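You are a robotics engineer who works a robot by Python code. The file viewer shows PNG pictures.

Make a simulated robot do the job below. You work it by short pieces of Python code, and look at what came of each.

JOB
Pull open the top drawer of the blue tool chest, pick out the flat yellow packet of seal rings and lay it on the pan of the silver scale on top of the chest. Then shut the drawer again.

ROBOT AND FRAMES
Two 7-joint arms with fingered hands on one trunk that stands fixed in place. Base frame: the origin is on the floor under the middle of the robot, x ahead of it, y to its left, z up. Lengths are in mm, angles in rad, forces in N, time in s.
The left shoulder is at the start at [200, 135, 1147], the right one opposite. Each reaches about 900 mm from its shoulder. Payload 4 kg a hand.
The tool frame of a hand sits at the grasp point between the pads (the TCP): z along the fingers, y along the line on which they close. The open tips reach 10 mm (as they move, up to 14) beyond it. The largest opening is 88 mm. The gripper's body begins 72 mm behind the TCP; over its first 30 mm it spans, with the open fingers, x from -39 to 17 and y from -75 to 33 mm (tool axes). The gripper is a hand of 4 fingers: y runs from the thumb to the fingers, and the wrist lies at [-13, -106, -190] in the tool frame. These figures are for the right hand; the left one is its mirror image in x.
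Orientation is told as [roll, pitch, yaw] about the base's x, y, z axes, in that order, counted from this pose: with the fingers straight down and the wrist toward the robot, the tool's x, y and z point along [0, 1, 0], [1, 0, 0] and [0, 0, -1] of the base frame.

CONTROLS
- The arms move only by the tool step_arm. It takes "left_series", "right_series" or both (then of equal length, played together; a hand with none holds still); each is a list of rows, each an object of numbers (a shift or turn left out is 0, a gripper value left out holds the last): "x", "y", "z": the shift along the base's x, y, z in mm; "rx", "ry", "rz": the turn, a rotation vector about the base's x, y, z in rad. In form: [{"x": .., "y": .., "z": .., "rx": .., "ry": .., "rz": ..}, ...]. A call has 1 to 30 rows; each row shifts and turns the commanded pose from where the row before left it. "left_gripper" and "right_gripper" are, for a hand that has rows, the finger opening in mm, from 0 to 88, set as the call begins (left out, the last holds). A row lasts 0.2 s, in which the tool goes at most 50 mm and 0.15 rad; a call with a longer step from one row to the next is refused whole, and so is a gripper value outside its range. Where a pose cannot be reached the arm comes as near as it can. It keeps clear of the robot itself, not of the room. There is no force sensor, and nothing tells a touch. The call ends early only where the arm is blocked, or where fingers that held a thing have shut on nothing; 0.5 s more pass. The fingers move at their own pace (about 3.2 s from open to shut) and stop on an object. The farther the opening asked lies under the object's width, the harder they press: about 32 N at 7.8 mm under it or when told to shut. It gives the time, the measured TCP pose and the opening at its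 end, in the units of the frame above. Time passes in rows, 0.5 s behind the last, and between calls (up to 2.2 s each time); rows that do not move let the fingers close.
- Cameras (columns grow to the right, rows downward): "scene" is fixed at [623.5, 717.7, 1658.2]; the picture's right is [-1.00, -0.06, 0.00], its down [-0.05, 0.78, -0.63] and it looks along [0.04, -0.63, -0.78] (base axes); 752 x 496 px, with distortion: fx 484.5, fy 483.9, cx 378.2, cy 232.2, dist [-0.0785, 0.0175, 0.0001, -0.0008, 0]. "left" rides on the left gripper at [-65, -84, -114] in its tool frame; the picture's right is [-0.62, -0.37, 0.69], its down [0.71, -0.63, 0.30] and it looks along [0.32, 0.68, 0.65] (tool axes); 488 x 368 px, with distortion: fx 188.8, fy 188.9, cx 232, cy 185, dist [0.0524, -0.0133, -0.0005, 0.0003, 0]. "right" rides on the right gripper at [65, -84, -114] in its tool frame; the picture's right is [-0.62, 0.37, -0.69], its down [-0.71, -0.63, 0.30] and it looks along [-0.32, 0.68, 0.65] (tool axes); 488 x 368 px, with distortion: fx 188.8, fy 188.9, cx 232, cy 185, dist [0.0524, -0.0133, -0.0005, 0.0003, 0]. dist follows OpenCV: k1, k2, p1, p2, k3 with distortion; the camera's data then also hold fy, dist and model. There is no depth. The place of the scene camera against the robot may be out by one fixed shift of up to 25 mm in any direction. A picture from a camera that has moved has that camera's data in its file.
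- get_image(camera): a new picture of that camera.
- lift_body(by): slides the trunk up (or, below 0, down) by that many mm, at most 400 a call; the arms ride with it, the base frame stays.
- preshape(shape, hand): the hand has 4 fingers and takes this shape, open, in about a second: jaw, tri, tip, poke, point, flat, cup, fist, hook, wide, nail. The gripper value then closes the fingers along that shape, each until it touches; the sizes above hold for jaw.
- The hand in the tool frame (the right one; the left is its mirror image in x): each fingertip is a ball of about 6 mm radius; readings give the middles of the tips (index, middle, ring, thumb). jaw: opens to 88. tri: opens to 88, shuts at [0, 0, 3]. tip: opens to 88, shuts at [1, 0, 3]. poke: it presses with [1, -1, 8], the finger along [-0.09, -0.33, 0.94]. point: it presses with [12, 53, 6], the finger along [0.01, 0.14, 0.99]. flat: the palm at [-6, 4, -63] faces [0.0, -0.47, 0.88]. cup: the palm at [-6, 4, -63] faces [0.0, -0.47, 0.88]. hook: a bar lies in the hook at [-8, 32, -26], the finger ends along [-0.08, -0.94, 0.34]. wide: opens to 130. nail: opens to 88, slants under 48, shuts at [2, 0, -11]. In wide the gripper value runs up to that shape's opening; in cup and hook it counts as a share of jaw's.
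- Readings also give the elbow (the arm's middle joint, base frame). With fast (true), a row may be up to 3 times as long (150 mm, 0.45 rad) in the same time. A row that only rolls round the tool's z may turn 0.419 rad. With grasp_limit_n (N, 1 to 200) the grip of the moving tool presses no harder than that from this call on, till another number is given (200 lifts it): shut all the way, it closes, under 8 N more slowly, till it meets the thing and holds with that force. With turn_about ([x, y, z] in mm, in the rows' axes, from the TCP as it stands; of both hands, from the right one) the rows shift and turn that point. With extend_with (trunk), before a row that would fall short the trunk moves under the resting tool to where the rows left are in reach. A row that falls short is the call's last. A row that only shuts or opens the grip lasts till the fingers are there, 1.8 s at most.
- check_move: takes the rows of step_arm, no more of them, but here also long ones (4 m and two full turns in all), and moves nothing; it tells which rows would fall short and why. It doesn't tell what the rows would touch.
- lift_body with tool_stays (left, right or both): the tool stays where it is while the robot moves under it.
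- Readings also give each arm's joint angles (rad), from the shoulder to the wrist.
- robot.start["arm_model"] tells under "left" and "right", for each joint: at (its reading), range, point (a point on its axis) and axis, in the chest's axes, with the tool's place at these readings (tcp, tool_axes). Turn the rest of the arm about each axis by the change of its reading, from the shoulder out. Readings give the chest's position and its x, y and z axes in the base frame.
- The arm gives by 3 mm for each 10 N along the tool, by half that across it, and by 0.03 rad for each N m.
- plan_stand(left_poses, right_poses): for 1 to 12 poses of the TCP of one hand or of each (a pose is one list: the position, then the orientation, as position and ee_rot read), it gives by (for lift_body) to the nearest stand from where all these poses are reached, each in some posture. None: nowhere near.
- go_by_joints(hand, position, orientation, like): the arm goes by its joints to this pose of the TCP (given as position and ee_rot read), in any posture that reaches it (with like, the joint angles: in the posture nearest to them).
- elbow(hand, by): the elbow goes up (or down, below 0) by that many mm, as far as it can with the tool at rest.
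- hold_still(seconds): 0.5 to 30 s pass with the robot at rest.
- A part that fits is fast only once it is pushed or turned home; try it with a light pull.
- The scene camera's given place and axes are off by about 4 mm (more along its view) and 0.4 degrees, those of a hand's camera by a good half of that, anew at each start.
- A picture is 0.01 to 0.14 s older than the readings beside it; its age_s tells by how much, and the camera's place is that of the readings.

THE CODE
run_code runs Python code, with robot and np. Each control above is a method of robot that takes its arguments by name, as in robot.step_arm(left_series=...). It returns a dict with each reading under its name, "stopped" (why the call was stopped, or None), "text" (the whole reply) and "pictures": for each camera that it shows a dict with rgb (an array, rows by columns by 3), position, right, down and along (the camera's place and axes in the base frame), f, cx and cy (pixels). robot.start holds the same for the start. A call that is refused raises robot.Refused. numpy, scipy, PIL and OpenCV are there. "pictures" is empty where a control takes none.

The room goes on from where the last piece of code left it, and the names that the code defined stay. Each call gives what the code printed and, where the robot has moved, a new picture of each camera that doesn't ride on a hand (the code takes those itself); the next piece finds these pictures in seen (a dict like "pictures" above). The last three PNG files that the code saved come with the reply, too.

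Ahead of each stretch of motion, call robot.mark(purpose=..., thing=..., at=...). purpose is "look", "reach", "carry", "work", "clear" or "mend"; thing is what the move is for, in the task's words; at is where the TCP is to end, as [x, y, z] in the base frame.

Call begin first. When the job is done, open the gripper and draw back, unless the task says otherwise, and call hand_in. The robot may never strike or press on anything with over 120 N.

Request:
begin()

```text
The code runs in /workdir/runs/start0.
time: 0.0
left_position: [498.4, 353.6, 1192.5]
left_ee_rot: [0.0, 0.0, -0.001]
left_opening: 87.6
left_shape: jaw
left_fingertips: [[-5.5, 48.8, 1.8], [9.0, 50.3, 2.7], [23.4, 49.1, 0.2], [0.3, -50.2, 1.0]]
left_joint angles: [0.759, -0.091, -0.113, 2.182, 0.731, 0.744, -1.347]
left_elbow: [199.2, 140.8, 1506.4]
right_position: [566.1, -96.5, 1200.4]
right_ee_rot: [0.001, 0.001, 0.001]
right_opening: 87.7
right_shape: jaw
right_fingertips: [[4.6, 48.1, 2.2], [-9.3, 49.6, 3.1], [-22.7, 50.5, 0.5], [0.0, -50.0, 1.0]]
right_joint angles: [-0.15, -0.209, -0.042, 2.269, -0.168, 0.445, 0.232]
right_elbow: [161.2, -143.2, 1508.2]
trunk travel left (down, up): [-602.0, 168.0]
chest position: [201.4, 0.2, 1147.8]
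chest axes: [[1.0, 0.0, -0.001], [0.0, 1.0, -0.0001], [0.001, 0.0001, 1.0]]
at 0 s; pictures: scene
```

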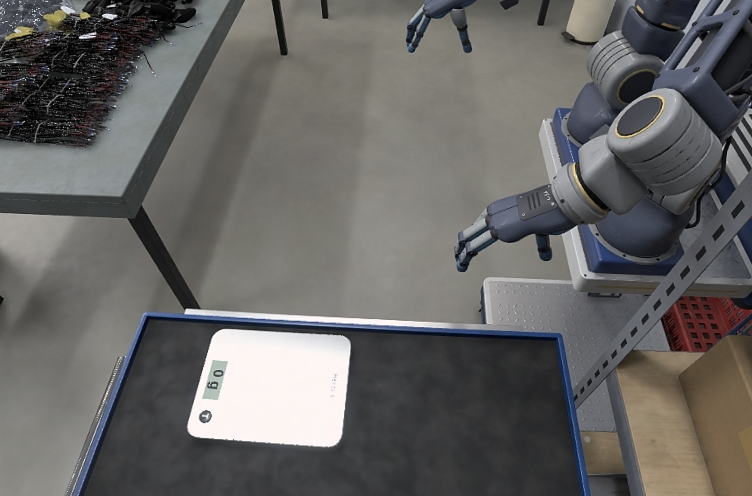

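```python
from PIL import Image
import cv2, json
print(robot.start.keys())
print(robot.start['text'])
print(json.dumps(robot.start['arm_model'],default=lambda o: np.array(o).tolist()))
P={}
for c in ['scene','left','right']:
    r=robot.get_image(camera=c)
    p=r['pictures'][c]; P[c]=p
    print(c,{k:v for k,v in p.items() if k!='rgb'})
    im=Image.fromarray(p['rgb']); im=im.resize((im.width*2,im.height*2),Image.LANCZOS); im.save(c+'.png')
```

```text
dict_keys(['stopped', 'text', 'time', 'left_position', 'left_ee_rot', 'left_opening', 'left_shape', 'left_fingertips', 'left_joint angles', 'left_elbow', 'right_position', 'right_ee_rot', 'right_opening', 'right_shape', 'right_fingertips', 'right_joint angles', 'right_elbow', 'trunk travel left (down, up)', 'chest position', 'chest axes', 'pictures', 'arm_model'])
time: 0.0
left_position: [498.4, 353.6, 1192.5]
left_ee_rot: [0.0, 0.0, -0.001]
left_opening: 87.6
left_shape: jaw
left_fingertips: [[-5.5, 48.8, 1.8], [9.0, 50.3, 2.7], [23.4, 49.1, 0.2], [0.3, -50.2, 1.0]]
left_joint angles: [0.759, -0.091, -0.113, 2.182, 0.731, 0.744, -1.347]
left_elbow: [199.2, 140.8, 1506.4]
right_position: [566.1, -96.5, 1200.4]
right_ee_rot: [0.001, 0.001, 0.001]
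right_opening: 87.7
right_shape: jaw
right_fingertips: [[4.6, 48.1, 2.2], [-9.3, 49.6, 3.1], [-22.7, 50.5, 0.5], [0.0, -50.0, 1.0]]
right_joint angles: [-0.15, -0.209, -0.042, 2.269, -0.168, 0.445, 0.232]
right_elbow: [161.2, -143.2, 1508.2]
trunk travel left (down, up): [-602.0, 168.0]
chest position: [201.4, 0.2, 1147.8]
chest axes: [[1.0, 0.0, -0.001], [0.0, 1.0, -0.0001], [0.001, 0.0001, 1.0]]
{"left": {"at": [0.75852, -0.09163, -0.11257, 2.18236, 0.73077, 0.74368, -1.3467], "range": [[-2.16421, 2.16421], [-1.46608, 2.05949], [-2.56563, 2.56563], [0.03491, 2.56563], [-2.86234, 2.86234], [-2.00713, 2.00713], [-3.00197, 3.00197]], "point": [[-1.0, 134.9, -149.5], [-1.2, 134.8, 0.5], [-8.5, 128.0, 108.2], [-1.7, 140.3, 362.8], [67.5, 222.1, 344.1], [189.9, 365.6, 236.2], [232.1, 365.6, 180.3]], "axis": [[-0.001, -0.0001, 1.0], [-0.6878, 0.7259, -0.0006], [0.0674, 0.063, -0.9957], [-0.7647, 0.6443, -0.011], [-0.5635, -0.6602, 0.4966], [-0.7781, 0.2222, -0.5875], [-0.6026, -0.0001, 0.7981]], "slides": [false, false, false, false, false, false, false], "tcp": [296.0, 353.0, 46.5], "tool_axes": [[-0.0001, 1.0, 0.0001], [1.0, 0.0001, 0.0009], [0.0009, 0.0001, -1.0]]}, "right": {"at": [-0.14957, -0.20979, -0.04259, 2.26875, -0.1679, 0.44454, 0.23283], "range": [[-2.16421, 2.16421], [-1.46608, 2.05949], [-2.56563, 2.56563], [0.03491, 2.56563], [-2.86234, 2.86234], [-2.00713, 2.00713], [-3.00197, 3.00197]], "point": [[-1.0, -135.1, -149.5], [-1.2, -135.2, 0.5], [-23.5, -138.5, 106.2], [-39.7, -142.6, 360.6], [67.3, -130.8, 345.4], [258.1, -109.2, 243.7], [300.3, -109.2, 187.8]], "axis": [[0.001, 0.0001, -1.0], [-0.149, 0.9888, 0.0], [-0.2069, -0.0312, 0.9779], [-0.1077, 0.9941, 0.0089], [0.878, 0.0993, -0.4683], [-0.1842, 0.973, -0.1389], [0.6026, 0.0001, -0.798]], "slides": [false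, false, false, false, false, false, false], "tcp": [364.2, -96.6, 54.0], "tool_axes": [[0.0, 1.0, 0.0002], [1.0, 0.0, 0.001], [0.001, 0.0002, -1.0]]}}
scene {'position': array([ 623.5,  717.7, 1658.2]), 'right': array([-0.998 , -0.0628,  0.    ]), 'down': array([-0.0489,  0.7766, -0.6281]), 'along': array([ 0.0395, -0.6269, -0.7781]), 'f': 484.5, 'cx': 378.2, 'cy': 232.2, 'fy': 483.9, 'dist': array([-0.0785,  0.0175,  0.0001, -0.0008,  0.    ]), 'model': 'radial', 'age_s': 0.127}
left {'position': array([ 414.9,  289.6, 1305.1]), 'right': array([-0.371 , -0.6183, -0.6929]), 'down': array([-0.6296,  0.7159, -0.3018]), 'along': array([ 0.6826,  0.3243, -0.6549]), 'f': 188.8, 'cx': 232.0, 'cy': 185.0, 'fy': 188.9, 'dist': array([ 0.0524, -0.0133, -0.0005,  0.0003,  0.    ]), 'model': 'radial', 'age_s': 0.135}
right {'position': array([ 482.6,  -31.3, 1312.7]), 'right': array([ 0.3688, -0.6196,  0.6929]), 'down': array([-0.6295, -0.715 , -0.3044]), 'along': array([ 0.684 , -0.324 , -0.6536]), 'f': 188.8, 'cx': 232.0, 'cy': 185.0, 'fy': 188.9, 'dist': array([ 0.0524, -0.0133, -0.0005,  0.0003,  0.    ]), 'model': 'radial', 'age_s': 0.134}
at 0 s; pictures: scene.png, left.png, right.png
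```

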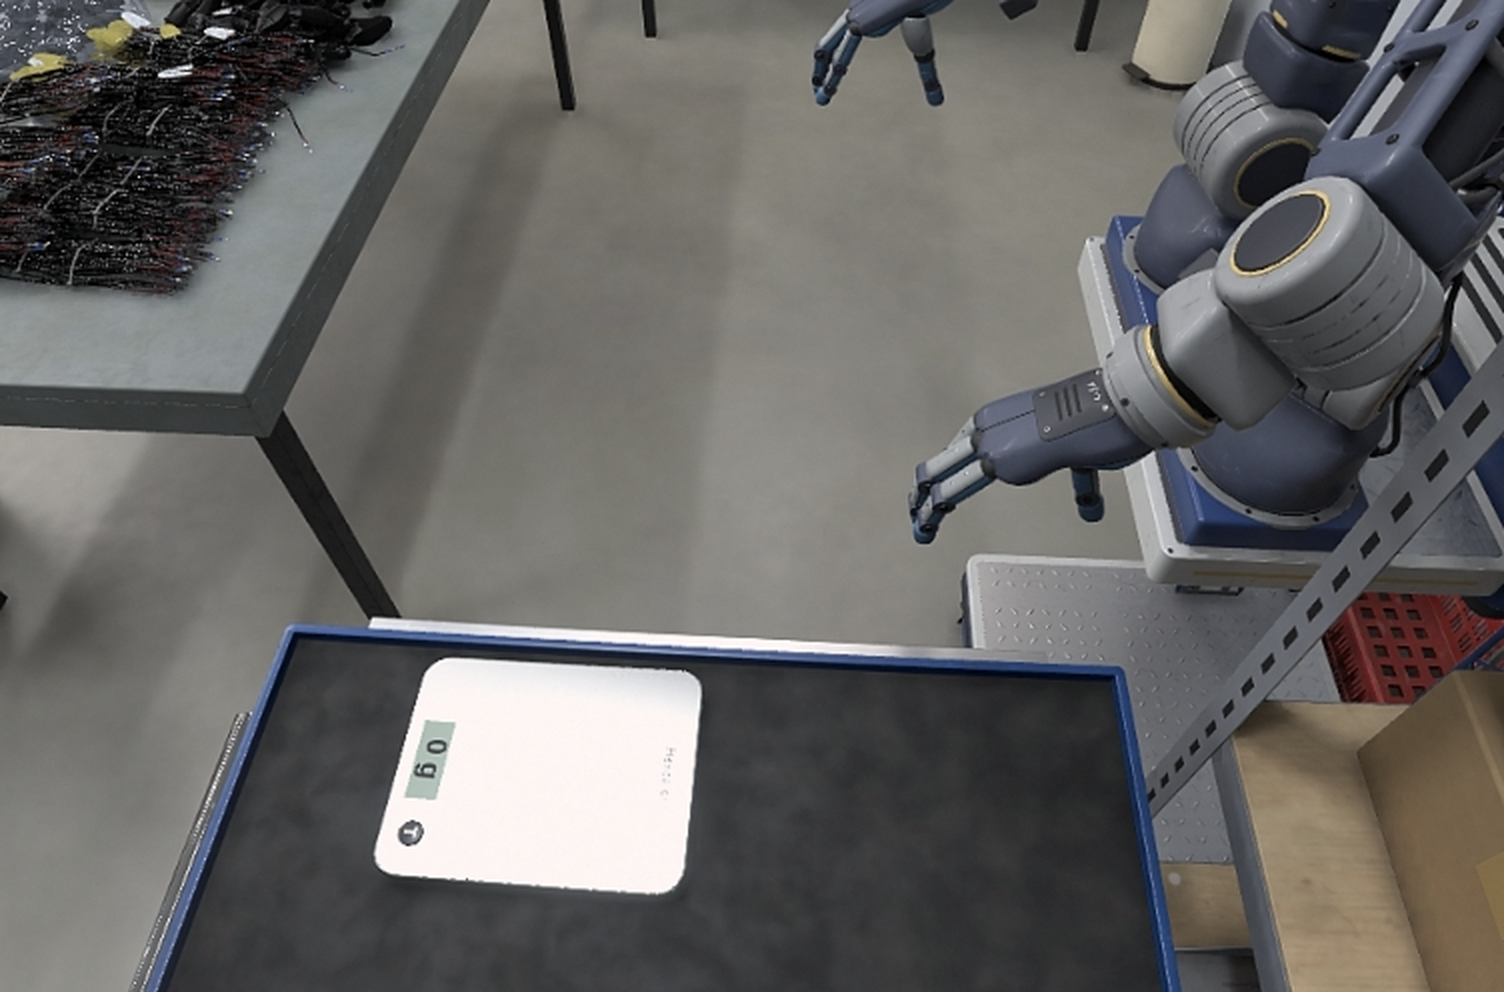

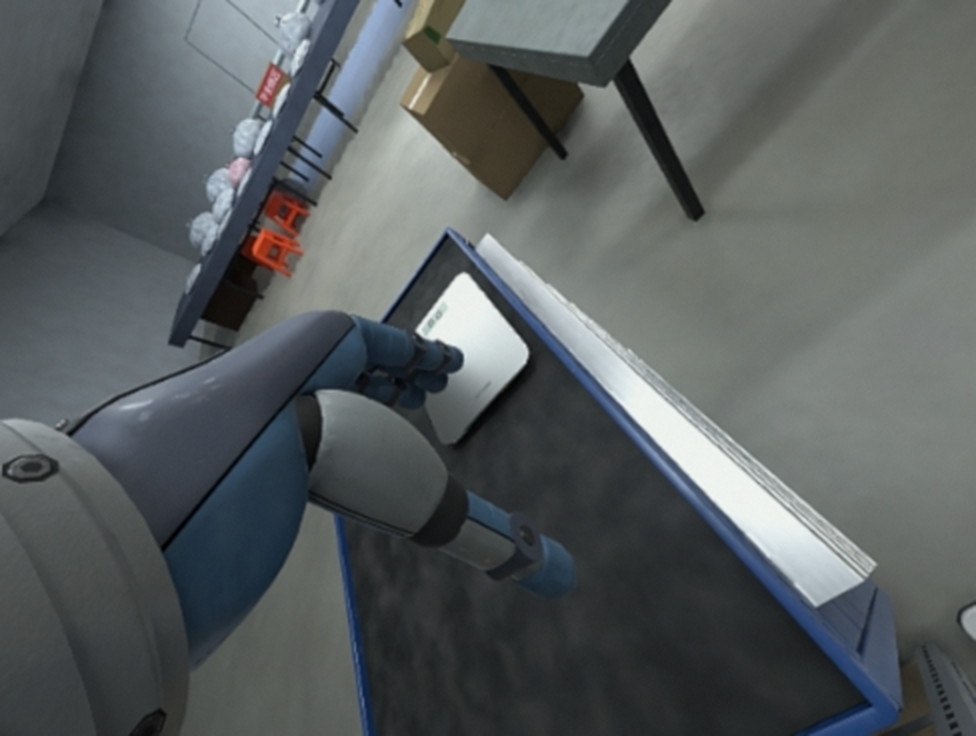

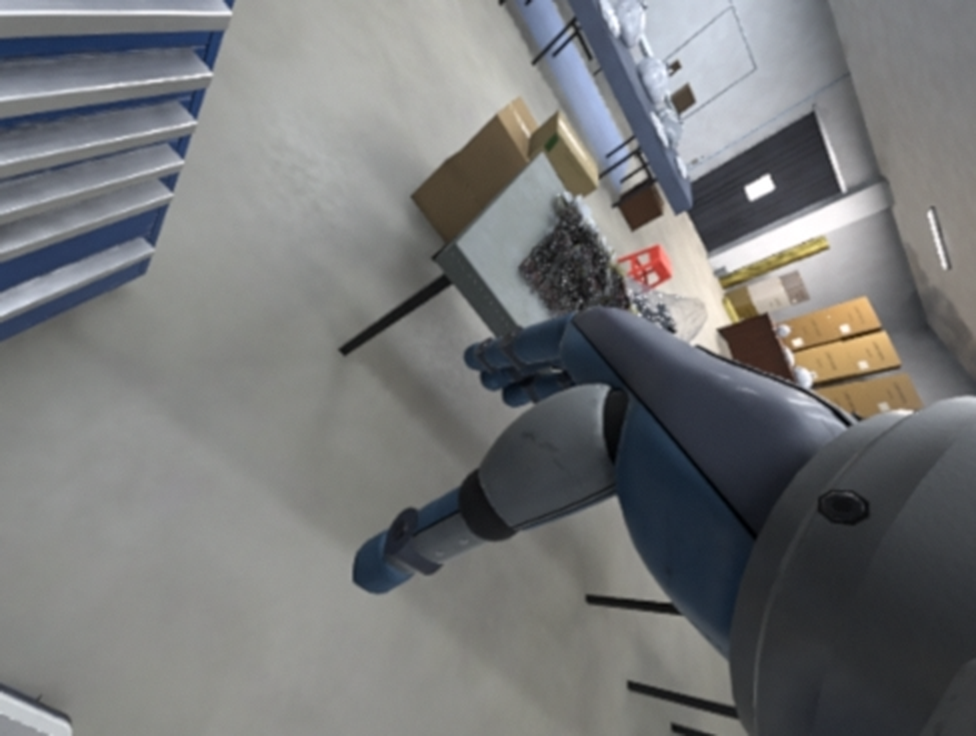

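```python
from scipy.spatial.transform import Rotation as Rot
def K(p): return np.array([[p['f'],0,p['cx']],[0,p.get('fy',p['f']),p['cy']],[0,0,1.]])
def ray(p,u,v):
    x=cv2.undistortPointsIter(np.array([[[u,v]]],float),K(p),np.array(p['dist'],float),None,None,(3,100,1e-9))[0,0]
    d=x[0]*np.array(p['right'])+x[1]*np.array(p['down'])+np.array(p['along'])
    return np.array(p['position'],float),d/np.linalg.norm(d)
def proj(p,X):
    X=np.atleast_2d(np.array(X,float))-p['position']
    C=X@np.array([p['right'],p['down'],p['along']]).T
    uv,_=cv2.projectPoints(C,np.zeros(3),np.zeros(3),K(p),np.array(p['dist'],float))
    return uv[:,0]
def onplane(p,u,v,ax,val):
    o,d=ray(p,u,v); return o+d*(val-o[ax])/d[ax]
def tri(*obs):
    A=np.zeros((3,3));b=np.zeros(3);rs=[]
    for p,u,v in obs:
        o,d=ray(p,u,v);M=np.eye(3)-np.outer(d,d);A+=M;b+=M@o;rs.append((o,M))
    X=np.linalg.solve(A,b)
    return X.round(1),[round(float(np.linalg.norm(M@(X-o))),1) for o,M in rs]
def crop(p,box,s,name,grid=True,gain=1.0):
    x0,y0,x1,y1=box
    a=p['rgb'][y0:y1,x0:x1]
    if gain!=1: a=(255*(a/255.)**(1/gain)).astype(np.uint8)
    a=cv2.resize(a,None,fx=s,fy=s,interpolation=cv2.INTER_CUBIC).copy()
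    if grid:
        st=10 if s>=6 else 20
        for x in range((x0//st+1)*st,x1,st):
            X=int((x-x0+.5)*s);cv2.line(a,(X,0),(X,8),(255,255,0),1);cv2.putText(a,str(x),(X-12,20),0,.4,(255,255,0),1)
        for y in range((y0//st+1)*st,y1,st):
            Y=int((y-y0+.5)*s);cv2.line(a,(0,Y),(8,Y),(255,255,0),1);cv2.putText(a,str(y),(10,Y+4),0,.4,(255,255,0),1)
    Image.fromarray(a).save(name)
np.set_printoptions(suppress=True,precision=3)
crop(P['left'],(330,220,488,368),7,'a.png')
crop(P['left'],(190,95,340,235),7,'b.png')
crop(P['right'],(0,0,140,175),7,'c.png')
```

```text
at 0 s; pictures: a.png, b.png, c.png
```

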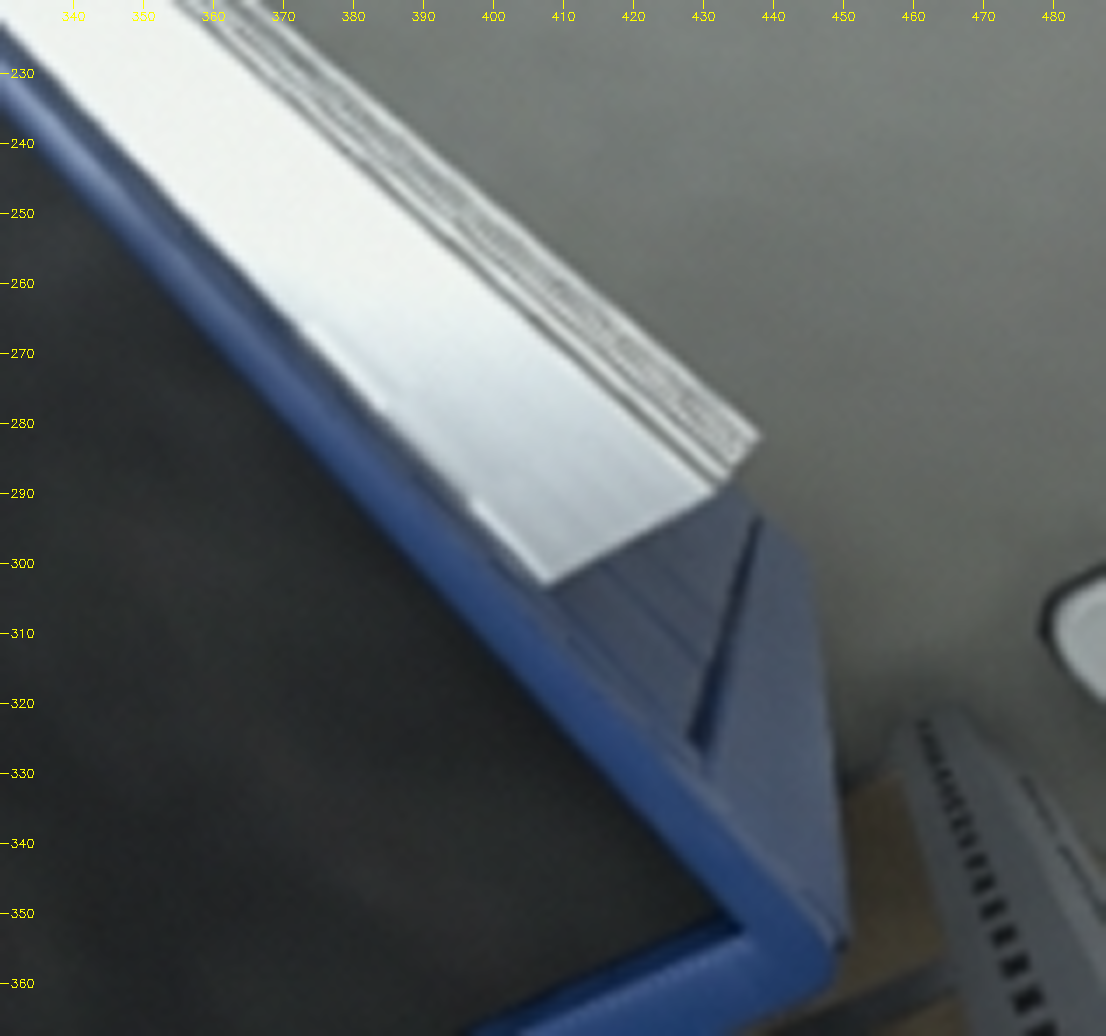

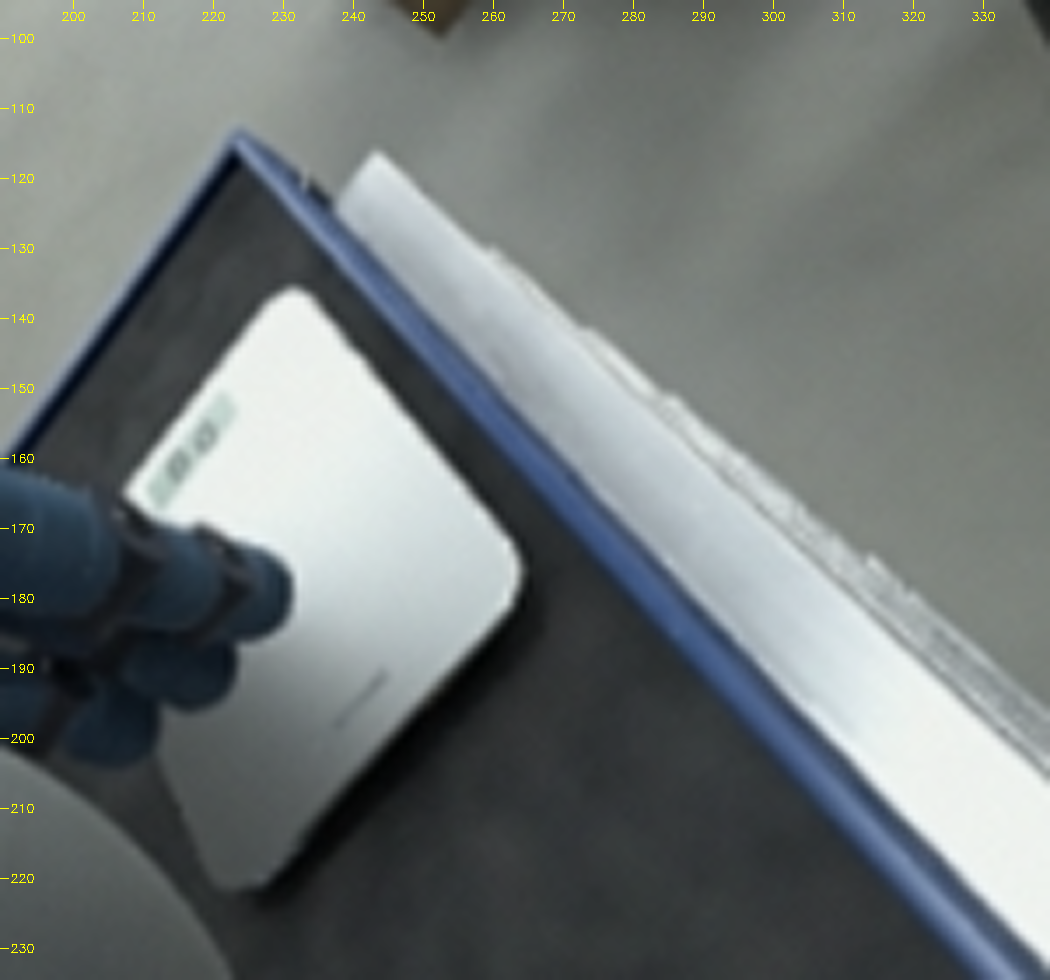

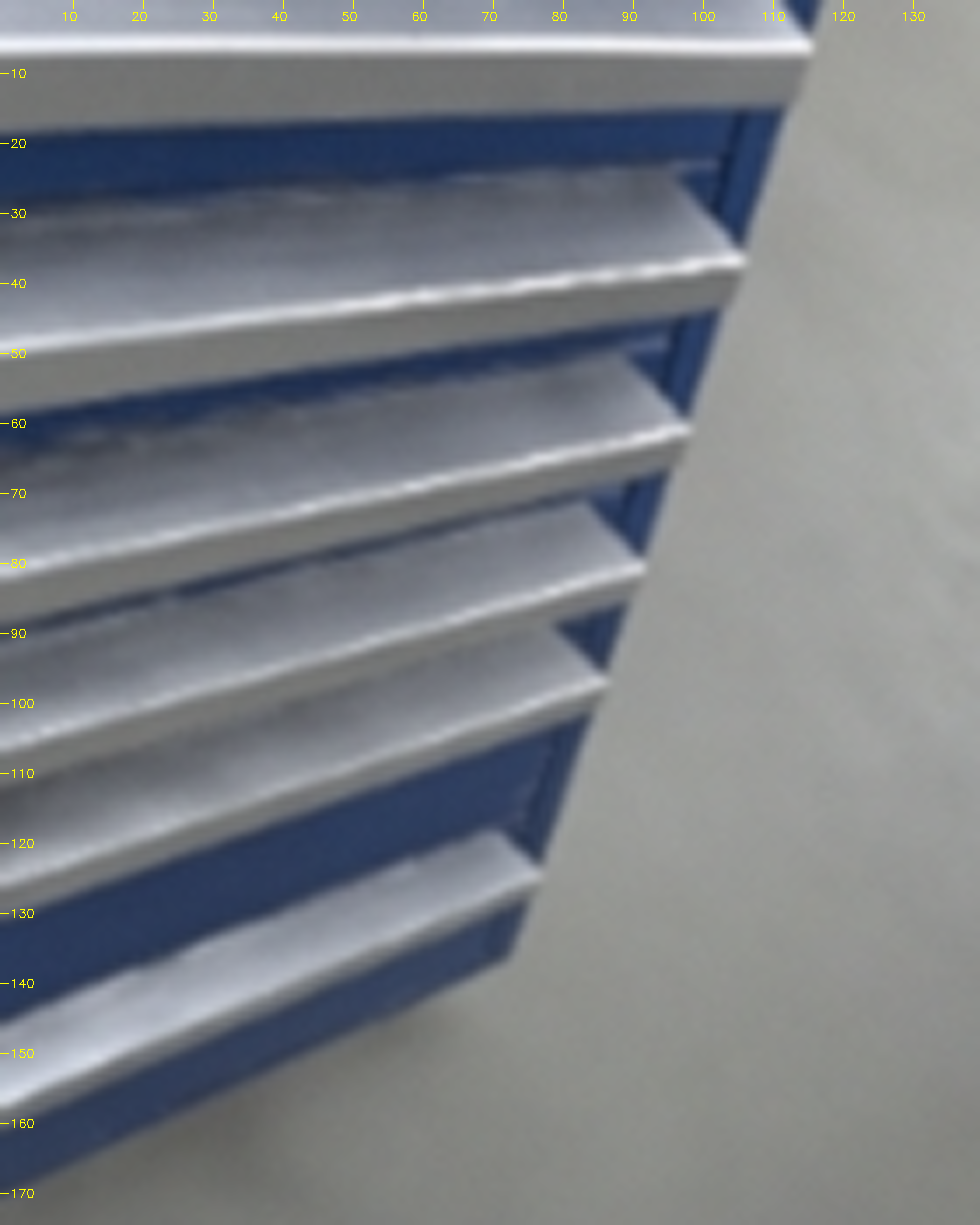

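```python
S,L,R=P['scene'],P['left'],P['right']
crop(S,(125,290,265,370),8,'a.png')
crop(S,(450,220,600,360),7,'b.png')
crop(S,(390,0,490,70),8,'c.png')
print('far corner',tri((S,144.5,312.5),(L,223.7,113)))
print('near corner',tri((S,562.5,333.5),(L,448,359)))
print('pull far',tri((S,186,308.5),(L,243.3,116)))
print('pull near',tri((S,522,325),(L,431.5,290)))
for uv in [(115.5,6),(106,36.7),(98,61),(91.5,80.5),(86,97),(77,124.5)]:
    print(uv,[tri((R,*uv),(L,*w)) for w in [(243.3,116),(260,130),(274,141.5),(285.5,151)]])
```

```text
far corner (array([1038.1,  346.8,  961.6]), [4.9, 4.9])
near corner (array([356.1, 347.6, 965.4]), [3.5, 3.5])
pull far (array([990.4, 311.5, 920.8]), [5.2, 5.2])
pull near (array([405.6, 311.2, 921.7]), [2.7, 2.7])
(115.5, 6) [(array([991.1, 307.8, 925.7]), [0.8, 0.8]), (array([955.7, 303.1, 906.6]), [37.5, 37.5]), (array([889.3, 286.6, 924.4]), [66.1, 66.1]), (array([823.6, 268.6, 955.9]), [86.1, 86.1])]
(106, 36.7) [(array([972.3, 295.1, 896.8]), [36.0, 36.0]), (array([991.9, 308.3, 830.4]), [1.8, 1.8]), (array([958.3, 304. , 815.8]), [35.5, 35.5]), (array([901.2, 290.7, 836.2]), [61.4, 61.4])]
(98, 61) [(array([914. , 271.2, 908.1]), [66.4, 66.4]), (array([977.1, 296.9, 800.6]), [32.6, 32.6]), (array([990.4, 308.1, 736.9]), [2.1, 2.1]), (array([962. , 305.5, 723.7]), [32.2, 32.2])]
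(91.5, 80.5) [(array([846.3, 246.1, 939.8]), [89.0, 89.0]), (array([928.4, 275.9, 812.4]), [61.1, 61.1]), (array([980.3, 298.3, 705.2]), [29.2, 29.2]), (array([989.8, 308.2, 645. ]), [1.7, 1.7])]
(86, 97) [(array([783.3, 223.8, 977.7]), [105.5, 105.5]), (array([866.8, 252.1, 847.9]), [83.6, 83.6]), (array([939.1, 279.3, 715.6]), [56.6, 56.6]), (array([981.9, 299. , 611.7]), [27.8, 27.8])]
(77, 124.5) [(array([ 684.8,  190.3, 1048.8]), [127.0, 127.0]), (array([749.8, 210.5, 939.5]), [114.1, 114.1]), (array([822.1, 234.3, 805.8]), [97.1, 97.1]), (array([891.1, 258.9, 663.8]), [76.9, 76.9])]
at 0 s; pictures: a.png, b.png, c.png
```

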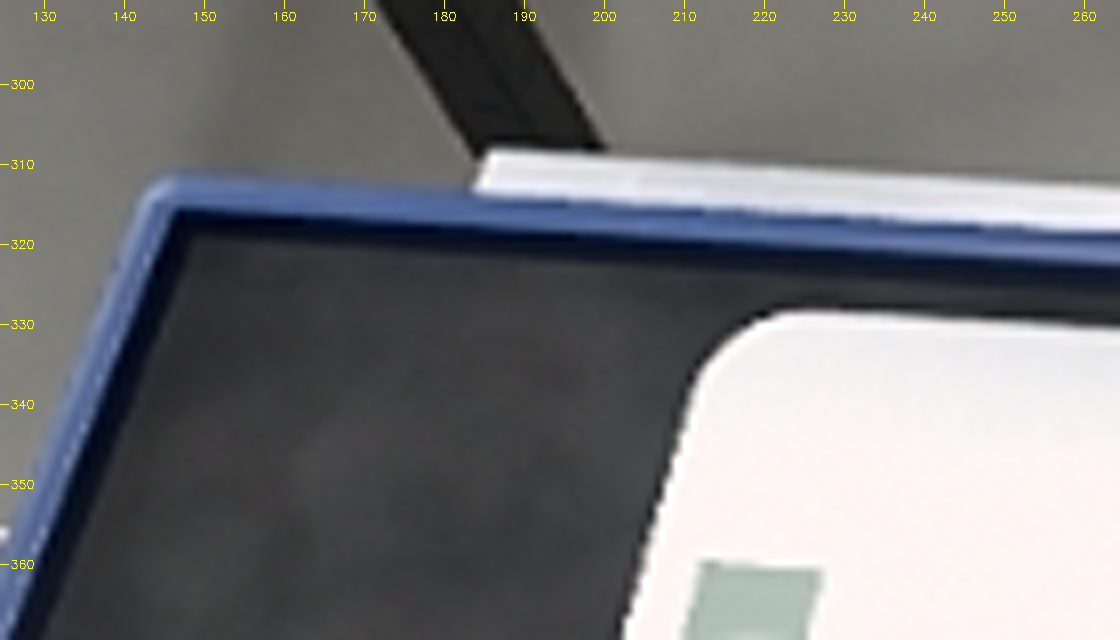

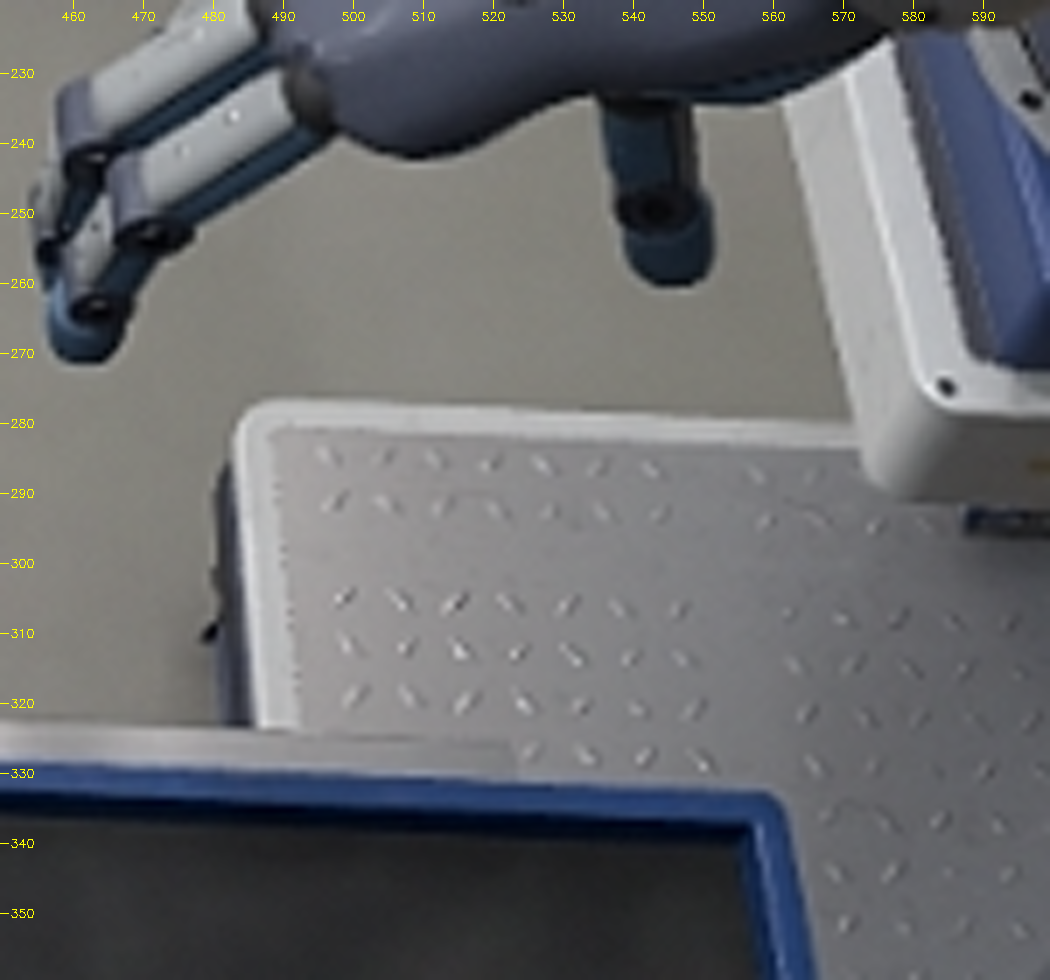

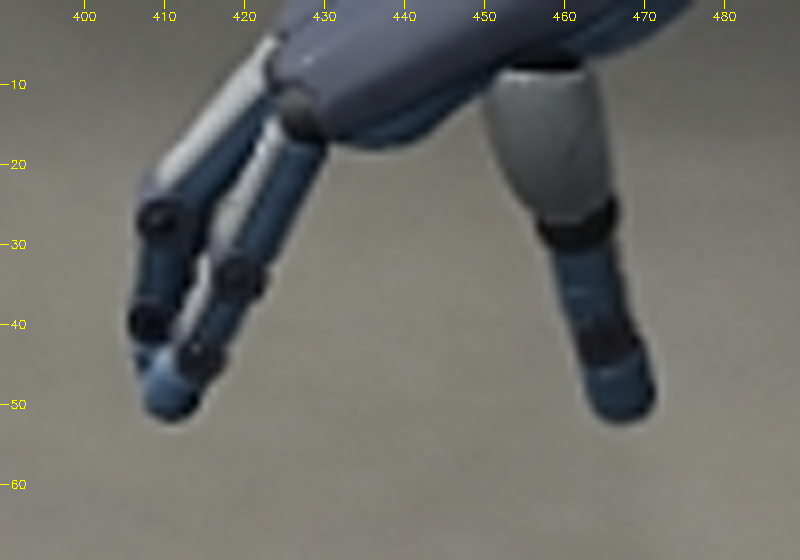

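```python
R0=np.array([[0,1,0],[1,0,0],[0,0,-1.]]).T
def Rof(e): return Rot.from_euler('xyz',e).as_matrix()@R0
def eof(Rm): return Rot.from_matrix(Rm@R0.T).as_euler('xyz')
st=robot.start
def pose(r,h): return np.array(r[h+'_position'],float),Rof(r[h+'_ee_rot'])
def tips(r,h):
    p,Rm=pose(r,h); return p+np.array(r[h+'_fingertips'])@Rm.T
for h in ['left','right']:
    print(h,tips(st,h),proj(S,tips(st,h)),proj(P[h],tips(st,h)))
# lip
for uv in [(115.5,6),(112.3,14.5),(106,36.7),(103.5,43),(60,5.3),(60,16.5),(10,5.3),(10,18),(50,42.5),(50,51.5)]:
    print(uv,onplane(R,*uv,1,308))
print('back of 2nd',onplane(R,95,23,2,831),onplane(R,40,26.5,2,831))
print('L',onplane(L,431.5,290,2,925),onplane(L,407.5,303.3,2,925),onplane(L,243.3,116,2,925))
RB=np.array([[1,0,0],[0,0,-1],[0,1,0.]]).T
print(eof(RB))
def rows_from(ps,Rs):
    out=[]
    for i in range(1,len(ps)):
        d=ps[i]-ps[i-1]; w=Rot.from_matrix(Rs[i]@Rs[i-1].T).as_rotvec()
        out.append(dict(zip(['x','y','z','rx','ry','rz'],map(float,[*d,*w]))))
    return out
def ease(n):
    t=np.linspace(0,1,n+1); return 0.35*t+0.65*(3*t*t-2*t**3)
def bez(pts,s):
    pts=[np.array(p,float) for p in pts]
    while len(pts)>1: pts=[a*(1-s)+b*s for a,b in zip(pts,pts[1:])]
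    return pts[0]
def path(pts,Ra,Rb,n,rot=(0,1)):
    w=Rot.from_matrix(Rb@Ra.T).as_rotvec(); ss=ease(n)
    ps=[bez(pts,s) for s in ss]
    Rs=[Rot.from_rotvec(w*np.clip((s-rot[0])/(rot[1]-rot[0]),0,1)).as_matrix()@Ra for s in ss]
    rw=rows_from(ps,Rs)
    print('max step',max(np.linalg.norm([r['x'],r['y'],r['z']]) for r in rw).round(1),max(np.linalg.norm([r['rx'],r['ry'],r['rz']]) for r in rw).round(3))
    return rw
p0,Ra=pose(st,'right')
rw=path([p0,[640,-40,1080],[700,80,914],[700,235,914]],Ra,RB,20)
print(robot.check_move(right_series=rw+[{'y':90},{'y':-330}])['text'])
```

```text
left [[ 547.194  348.051 1190.7  ]
 [ 548.709  362.55  1189.8  ]
 [ 547.523  376.951 1192.3  ]
 [ 448.2    353.95  1191.5  ]] [[459.244 240.592]
 [458.393 250.421]
 [460.151 258.911]
 [540.639 247.974]] [[225.896 177.9  ]
 [217.273 187.753]
 [207.435 197.828]
 [275.142 281.406]]
right [[ 614.193  -91.85  1198.157]
 [ 615.706 -105.747 1197.241]
 [ 616.622 -119.149 1199.827]
 [ 516.099  -96.549 1199.45 ]] [[411.402  44.74 ]
 [410.677  41.229]
 [410.376  36.198]
 [465.705  44.943]] [[238.838 180.21 ]
 [247.076 189.545]
 [257.003 197.485]
 [190.361 282.382]]
(115.5, 6) [991.603 308.    926.268]
(112.3, 14.5) [989.903 308.    902.61 ]
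(106, 36.7) [992.257 308.    832.528]
(103.5, 43) [990.437 308.    810.441]
(60, 5.3) [850.464 308.    926.776]
(60, 16.5) [853.388 308.    901.197]
(10, 5.3) [763.443 308.    927.097]
(10, 18) [762.63  308.    902.105]
(50, 42.5) [837.933 308.    834.706]
(50, 51.5) [839.979 308.    807.478]
back of 2nd [996.259 346.415 831.   ] [851.749 345.957 831.   ]
L [408.087 309.854 925.   ] [407.972 342.852 925.   ] [990.833 307.749 925.   ]
solution.py:74: UserWarning: Gimbal lock detected. Setting third angle to zero since it is not possible to uniquely determine all angles.
[1.571 1.571 0.   ]
max step 33.3 0.138
every row is in reach
right fingertips at the last pose, as now bent (base frame): [[704.0, -3.0, 865.0], [690.0, -2.0, 864.0], [676.0, -5.0, 864.0], [699.0, -4.0, 964.0]]
at 0 s; pictures: scene
```

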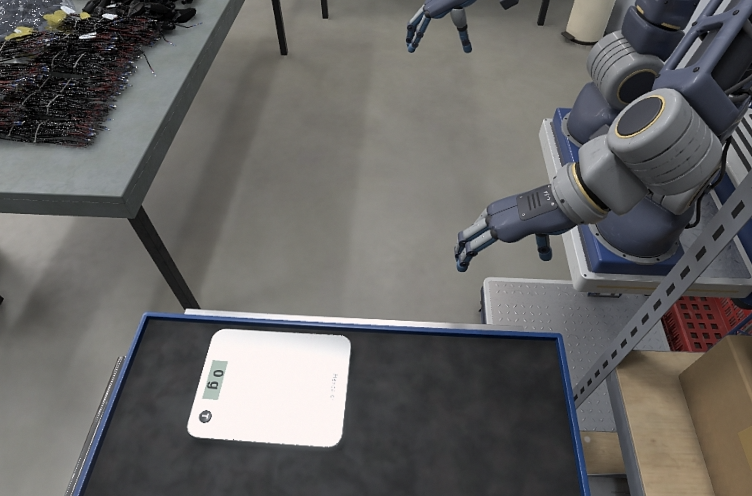

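```python
import warnings; warnings.filterwarnings('ignore')
def show(r,hs=('left','right')):
    print('t',r['time'],'stopped',r['stopped'],'chest',r['chest position'])
    for h in hs: print(h,r[h+'_position'],r[h+'_ee_rot'],'open',r[h+'_opening'],'\n  q',r[h+'_joint angles'],'elbow',r[h+'_elbow'],'\n  tips',tips(r,h).round(1).tolist())
def snap(c,name=None,s=2):
    p=robot.get_image(camera=c)['pictures'][c]
    im=Image.fromarray(p['rgb']); im.resize((im.width*s,im.height*s),Image.LANCZOS).save(name or c+'.png'); return p
robot.mark(purpose='reach',thing='top drawer of the blue tool chest',at=[700,326,914])
rw=path([p0,[640,-40,1080],[700,80,914],[700,250,914]],Ra,RB,20)
r=robot.step_arm(right_series=rw,right_gripper=60)
show(r)
R1=snap('right'); L1=snap('left')
```

```text
max step 33.7 0.138
t 4.5 stopped None chest [201.9, 0.3, 1147.7]
left [498.6, 353.8, 1192.7] [0.0, 0.0, -0.001] open 87.6 
  q [0.759, -0.093, -0.113, 2.182, 0.73, 0.745, -1.346] elbow [197.4, 140.0, 1509.0] 
  tips [[547.4, 348.3, 1190.9], [548.9, 362.7, 1190.0], [547.7, 377.2, 1192.5], [448.4, 354.2, 1191.7]]
right [699.9, 249.7, 911.2] [1.978, 1.57, 0.408] open 59.6 
  q [-0.079, 1.157, 0.454, 1.541, 1.145, 0.534, 0.764] elbow [541.5, -90.1, 1260.3] 
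  tips [[705.1, 252.3, 876.4], [691.4, 254.0, 875.2], [676.7, 249.5, 873.6], [699.6, 252.5, 947.7]]
at 5 s; pictures: scene, right.png, left.png
```

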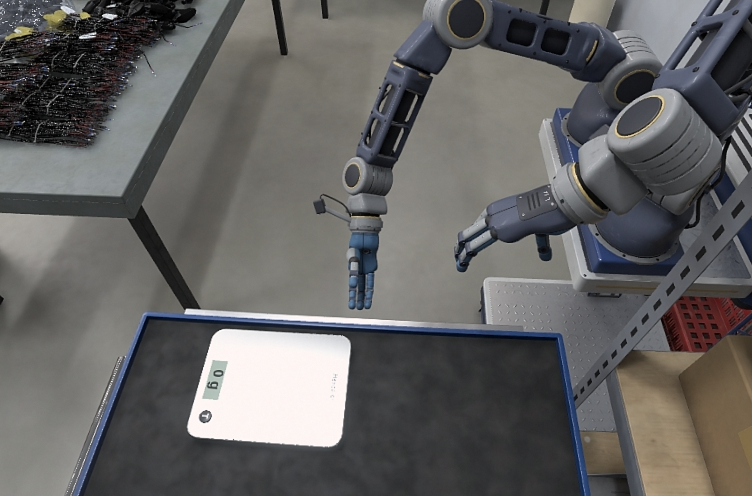

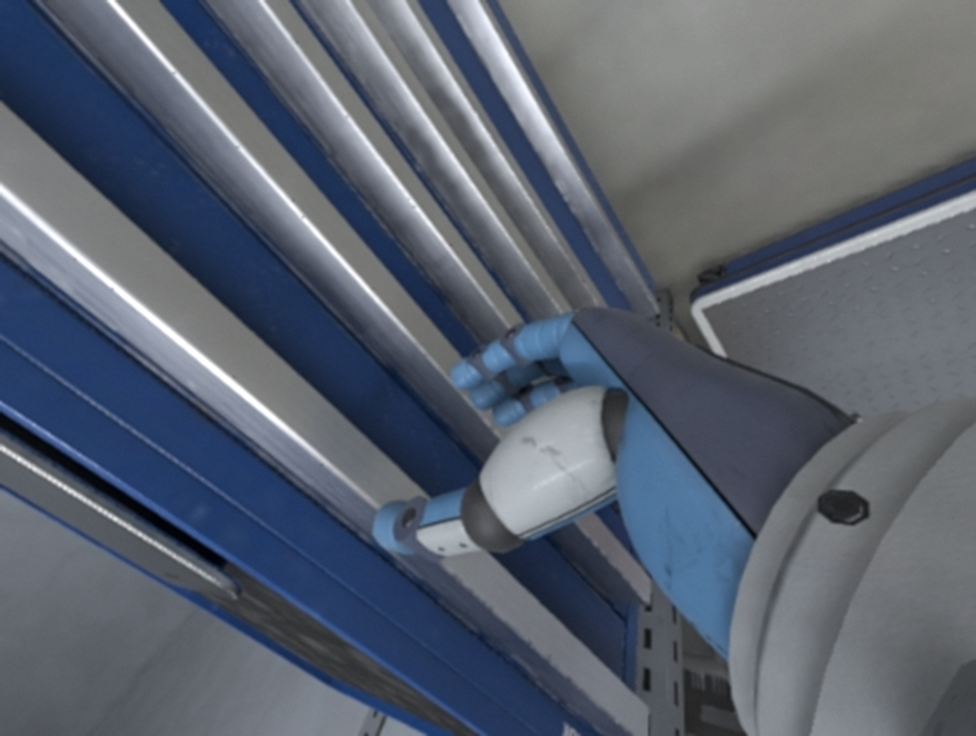

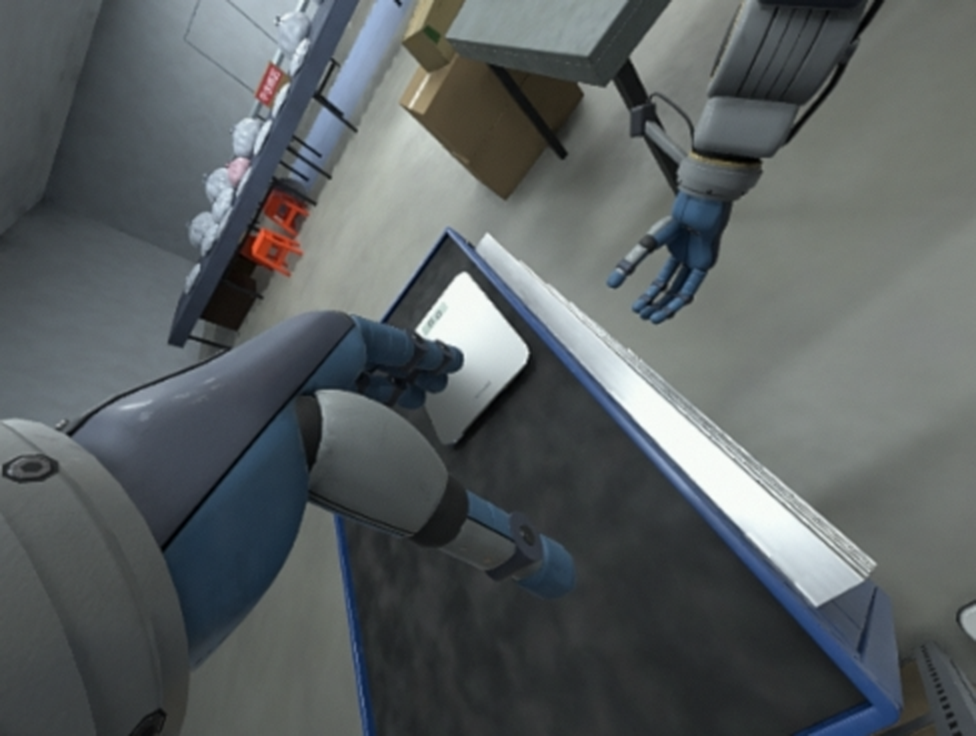

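```python
def overlay(p,lines,name,s=3,pts=(),gain=1):
    a=p['rgb']
    if gain!=1: a=(255*(a/255.)**(1/gain)).astype(np.uint8)
    a=cv2.resize(a,None,fx=s,fy=s,interpolation=cv2.INTER_CUBIC).copy()
    for A,B in lines:
        X=np.linspace(A,B,40); C=(X-p['position'])@np.array([p['right'],p['down'],p['along']]).T
        X=X[(C[:,2]>0)&(np.hypot(C[:,0],C[:,1])/C[:,2]<1.8)]
        if len(X):
            for u,v in proj(p,X): cv2.circle(a,(int((u+.5)*s),int((v+.5)*s)),2,(255,0,0),-1)
    for X in pts:
        u,v=proj(p,X)[0]; cv2.circle(a,(int((u+.5)*s),int((v+.5)*s)),3,(0,255,0),-1)
    Image.fromarray(a).save(name)
ln=[([407,y,z],[991,y,z]) for y,z in [(308,926.5),(308,902),(346,926.5),(308,833),(346,833),(346,965)]]
overlay(R1,ln,'a.png',pts=tips(r,'right')); overlay(L1,ln[:1]+ln[2:3],'b.png',pts=tips(r,'right'))
print(R1['position'])
print(tri((R1,324.5,352.5),(L1,432.5,288.5)))
```

```text
[767.5 136.2 993.4]
(array([408. , 308.5, 900.7]), [0.7, 0.7])
at 5 s; pictures: a.png, b.png
```

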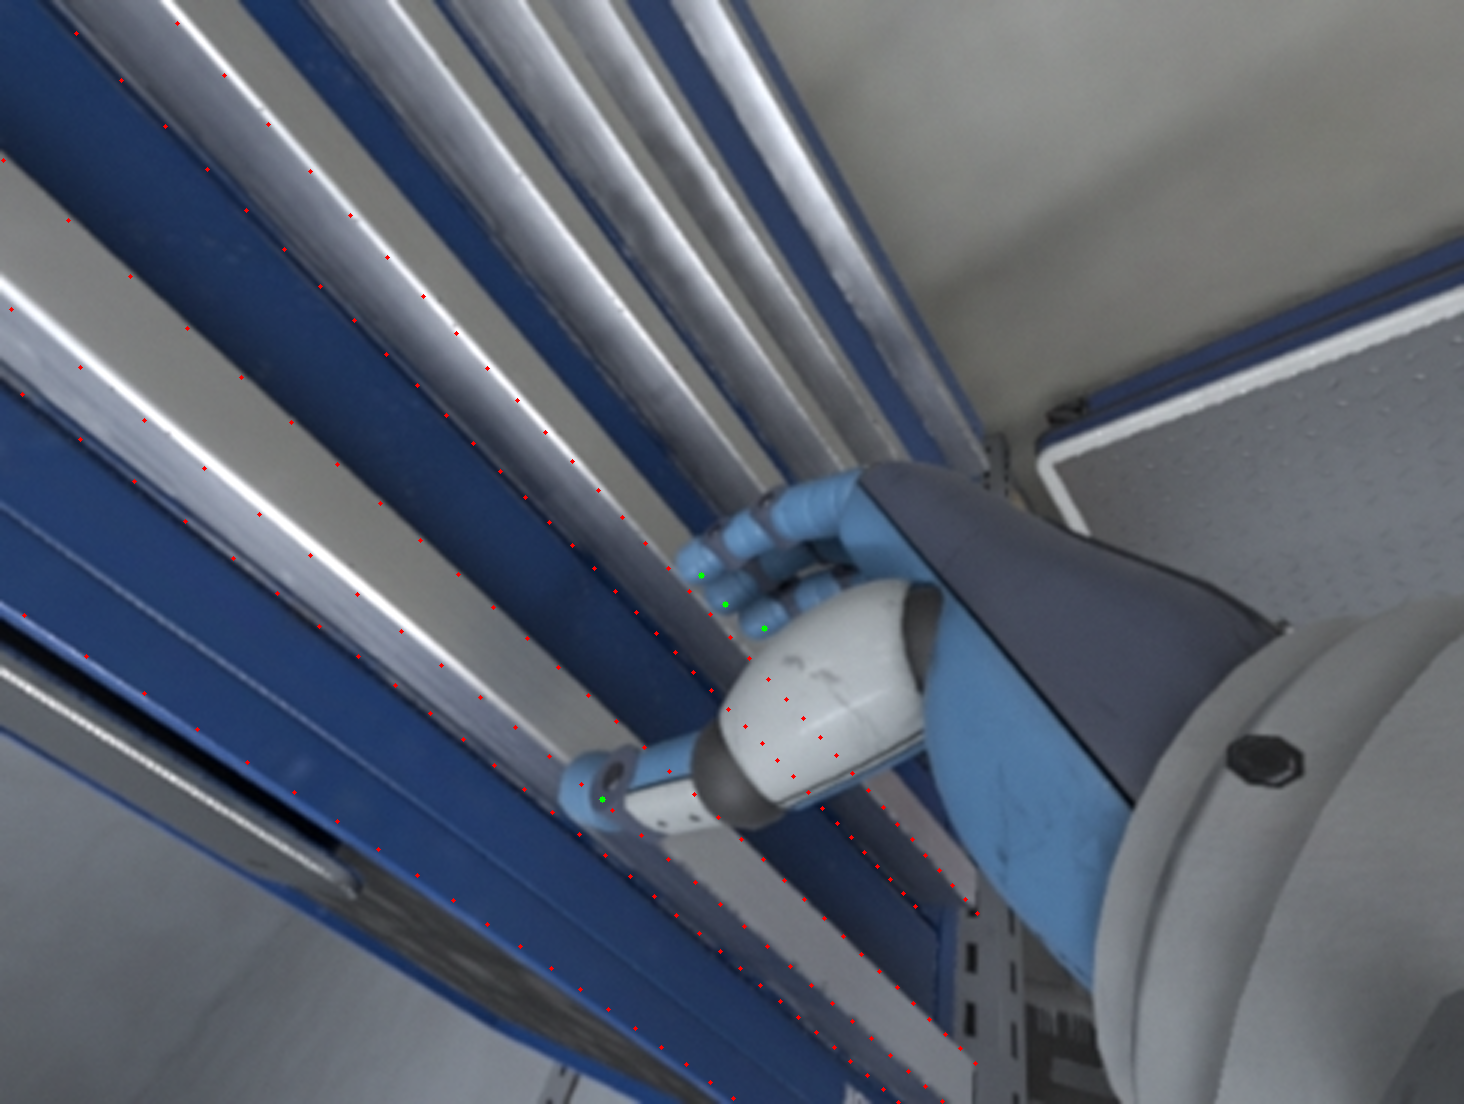

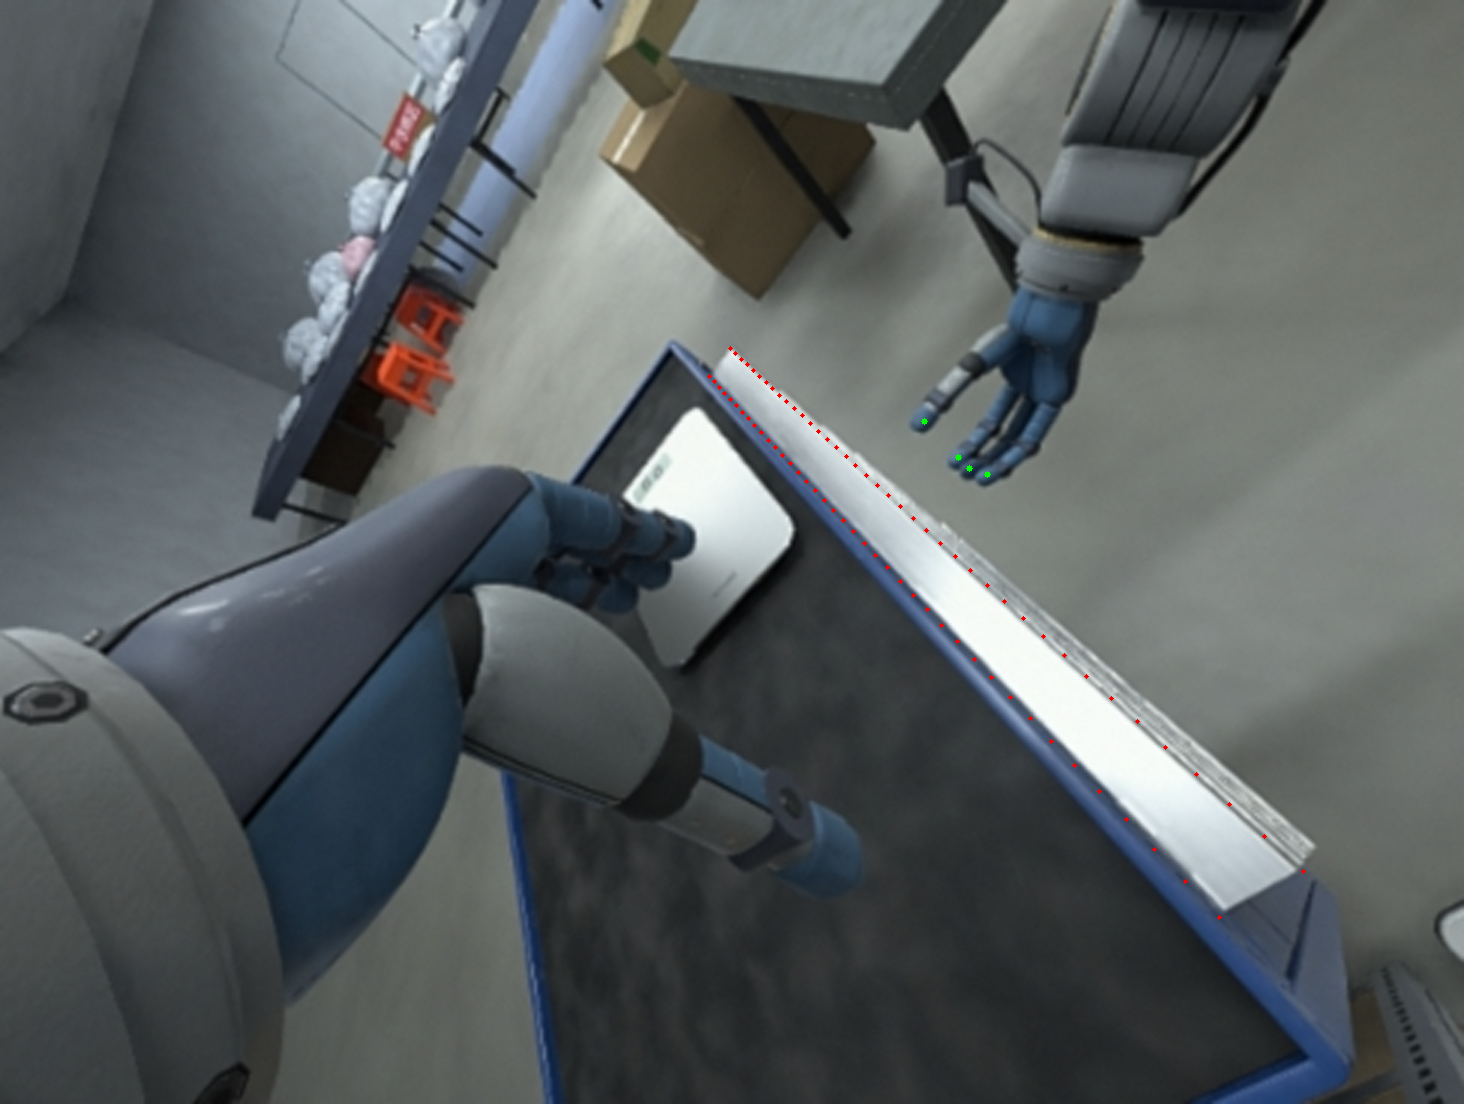

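```python
p,Rm=pose(r,'right')
r=robot.step_arm(right_series=path([p,[700,325,915]],RB,RB,5))
show(r,['right'])
r=robot.step_arm(right_series=[{'x':0}],right_gripper=0)
show(r,['right']); print(r['text'])
R2=snap('right'); L2=snap('left')
```

```text
max step 19.8 0.0
t 6.7 stopped None chest [201.8, 0.4, 1147.7]
right [700.4, 325.2, 917.7] [-0.747, 1.571, -2.318] open 59.6 
  q [-0.243, 1.192, 0.435, 1.391, 1.136, 0.503, 0.909] elbow [531.3, -36.6, 1251.5] 
  tips [[705.6, 327.8, 882.9], [691.9, 329.5, 881.7], [677.2, 325.0, 880.1], [700.1, 328.0, 954.2]]
t 9.6 stopped None chest [201.9, 0.5, 1147.7]
right [701.0, 326.4, 919.2] [-3.103, 1.55, 1.611] open 3.6 
  q [-0.23, 1.204, 0.454, 1.389, 1.147, 0.506, 0.887] elbow [534.2, -38.9, 1245.0] 
  tips [[706.3, 327.9, 914.8], [691.7, 325.8, 920.1], [677.4, 326.1, 916.2], [701.2, 328.5, 932.2]]
time: 9.6
left_position: [498.6, 354.0, 1192.6]
left_ee_rot: [0.0, 0.0, -0.001]
left_opening: 87.6
left_shape: jaw
left_fingertips: [[-5.5, 48.8, 1.8], [9.0, 50.3, 2.7], [23.4, 49.1, 0.2], [0.3, -50.2, 1.0]]
left_joint angles: [0.759, -0.093, -0.113, 2.182, 0.73, 0.745, -1.346]
left_elbow: [197.4, 140.0, 1509.0]
right_position: [701.0, 326.4, 919.2]
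right_ee_rot: [-3.103, 1.55, 1.611]
right_opening: 3.6
right_shape: jaw
right_fingertips: [[5.3, 4.4, 1.4], [-9.3, -0.9, -0.6], [-23.6, 3.0, -0.3], [0.2, -13.0, 2.4]]
right_joint angles: [-0.23, 1.204, 0.454, 1.389, 1.147, 0.506, 0.887]
right_elbow: [534.2, -38.9, 1245.0]
right joints allow a turn about the tool's z of: [1.222, -0.175]
trunk travel left (down, up): [-602.0, 168.0]
chest position: [201.9, 0.5, 1147.7]
chest axes: [[1.0, 0.0, -0.0015], [0.0, 1.0, -0.0004], [0.0015, 0.0004, 1.0]]
at 10 s; pictures: scene, right.png, left.png
```

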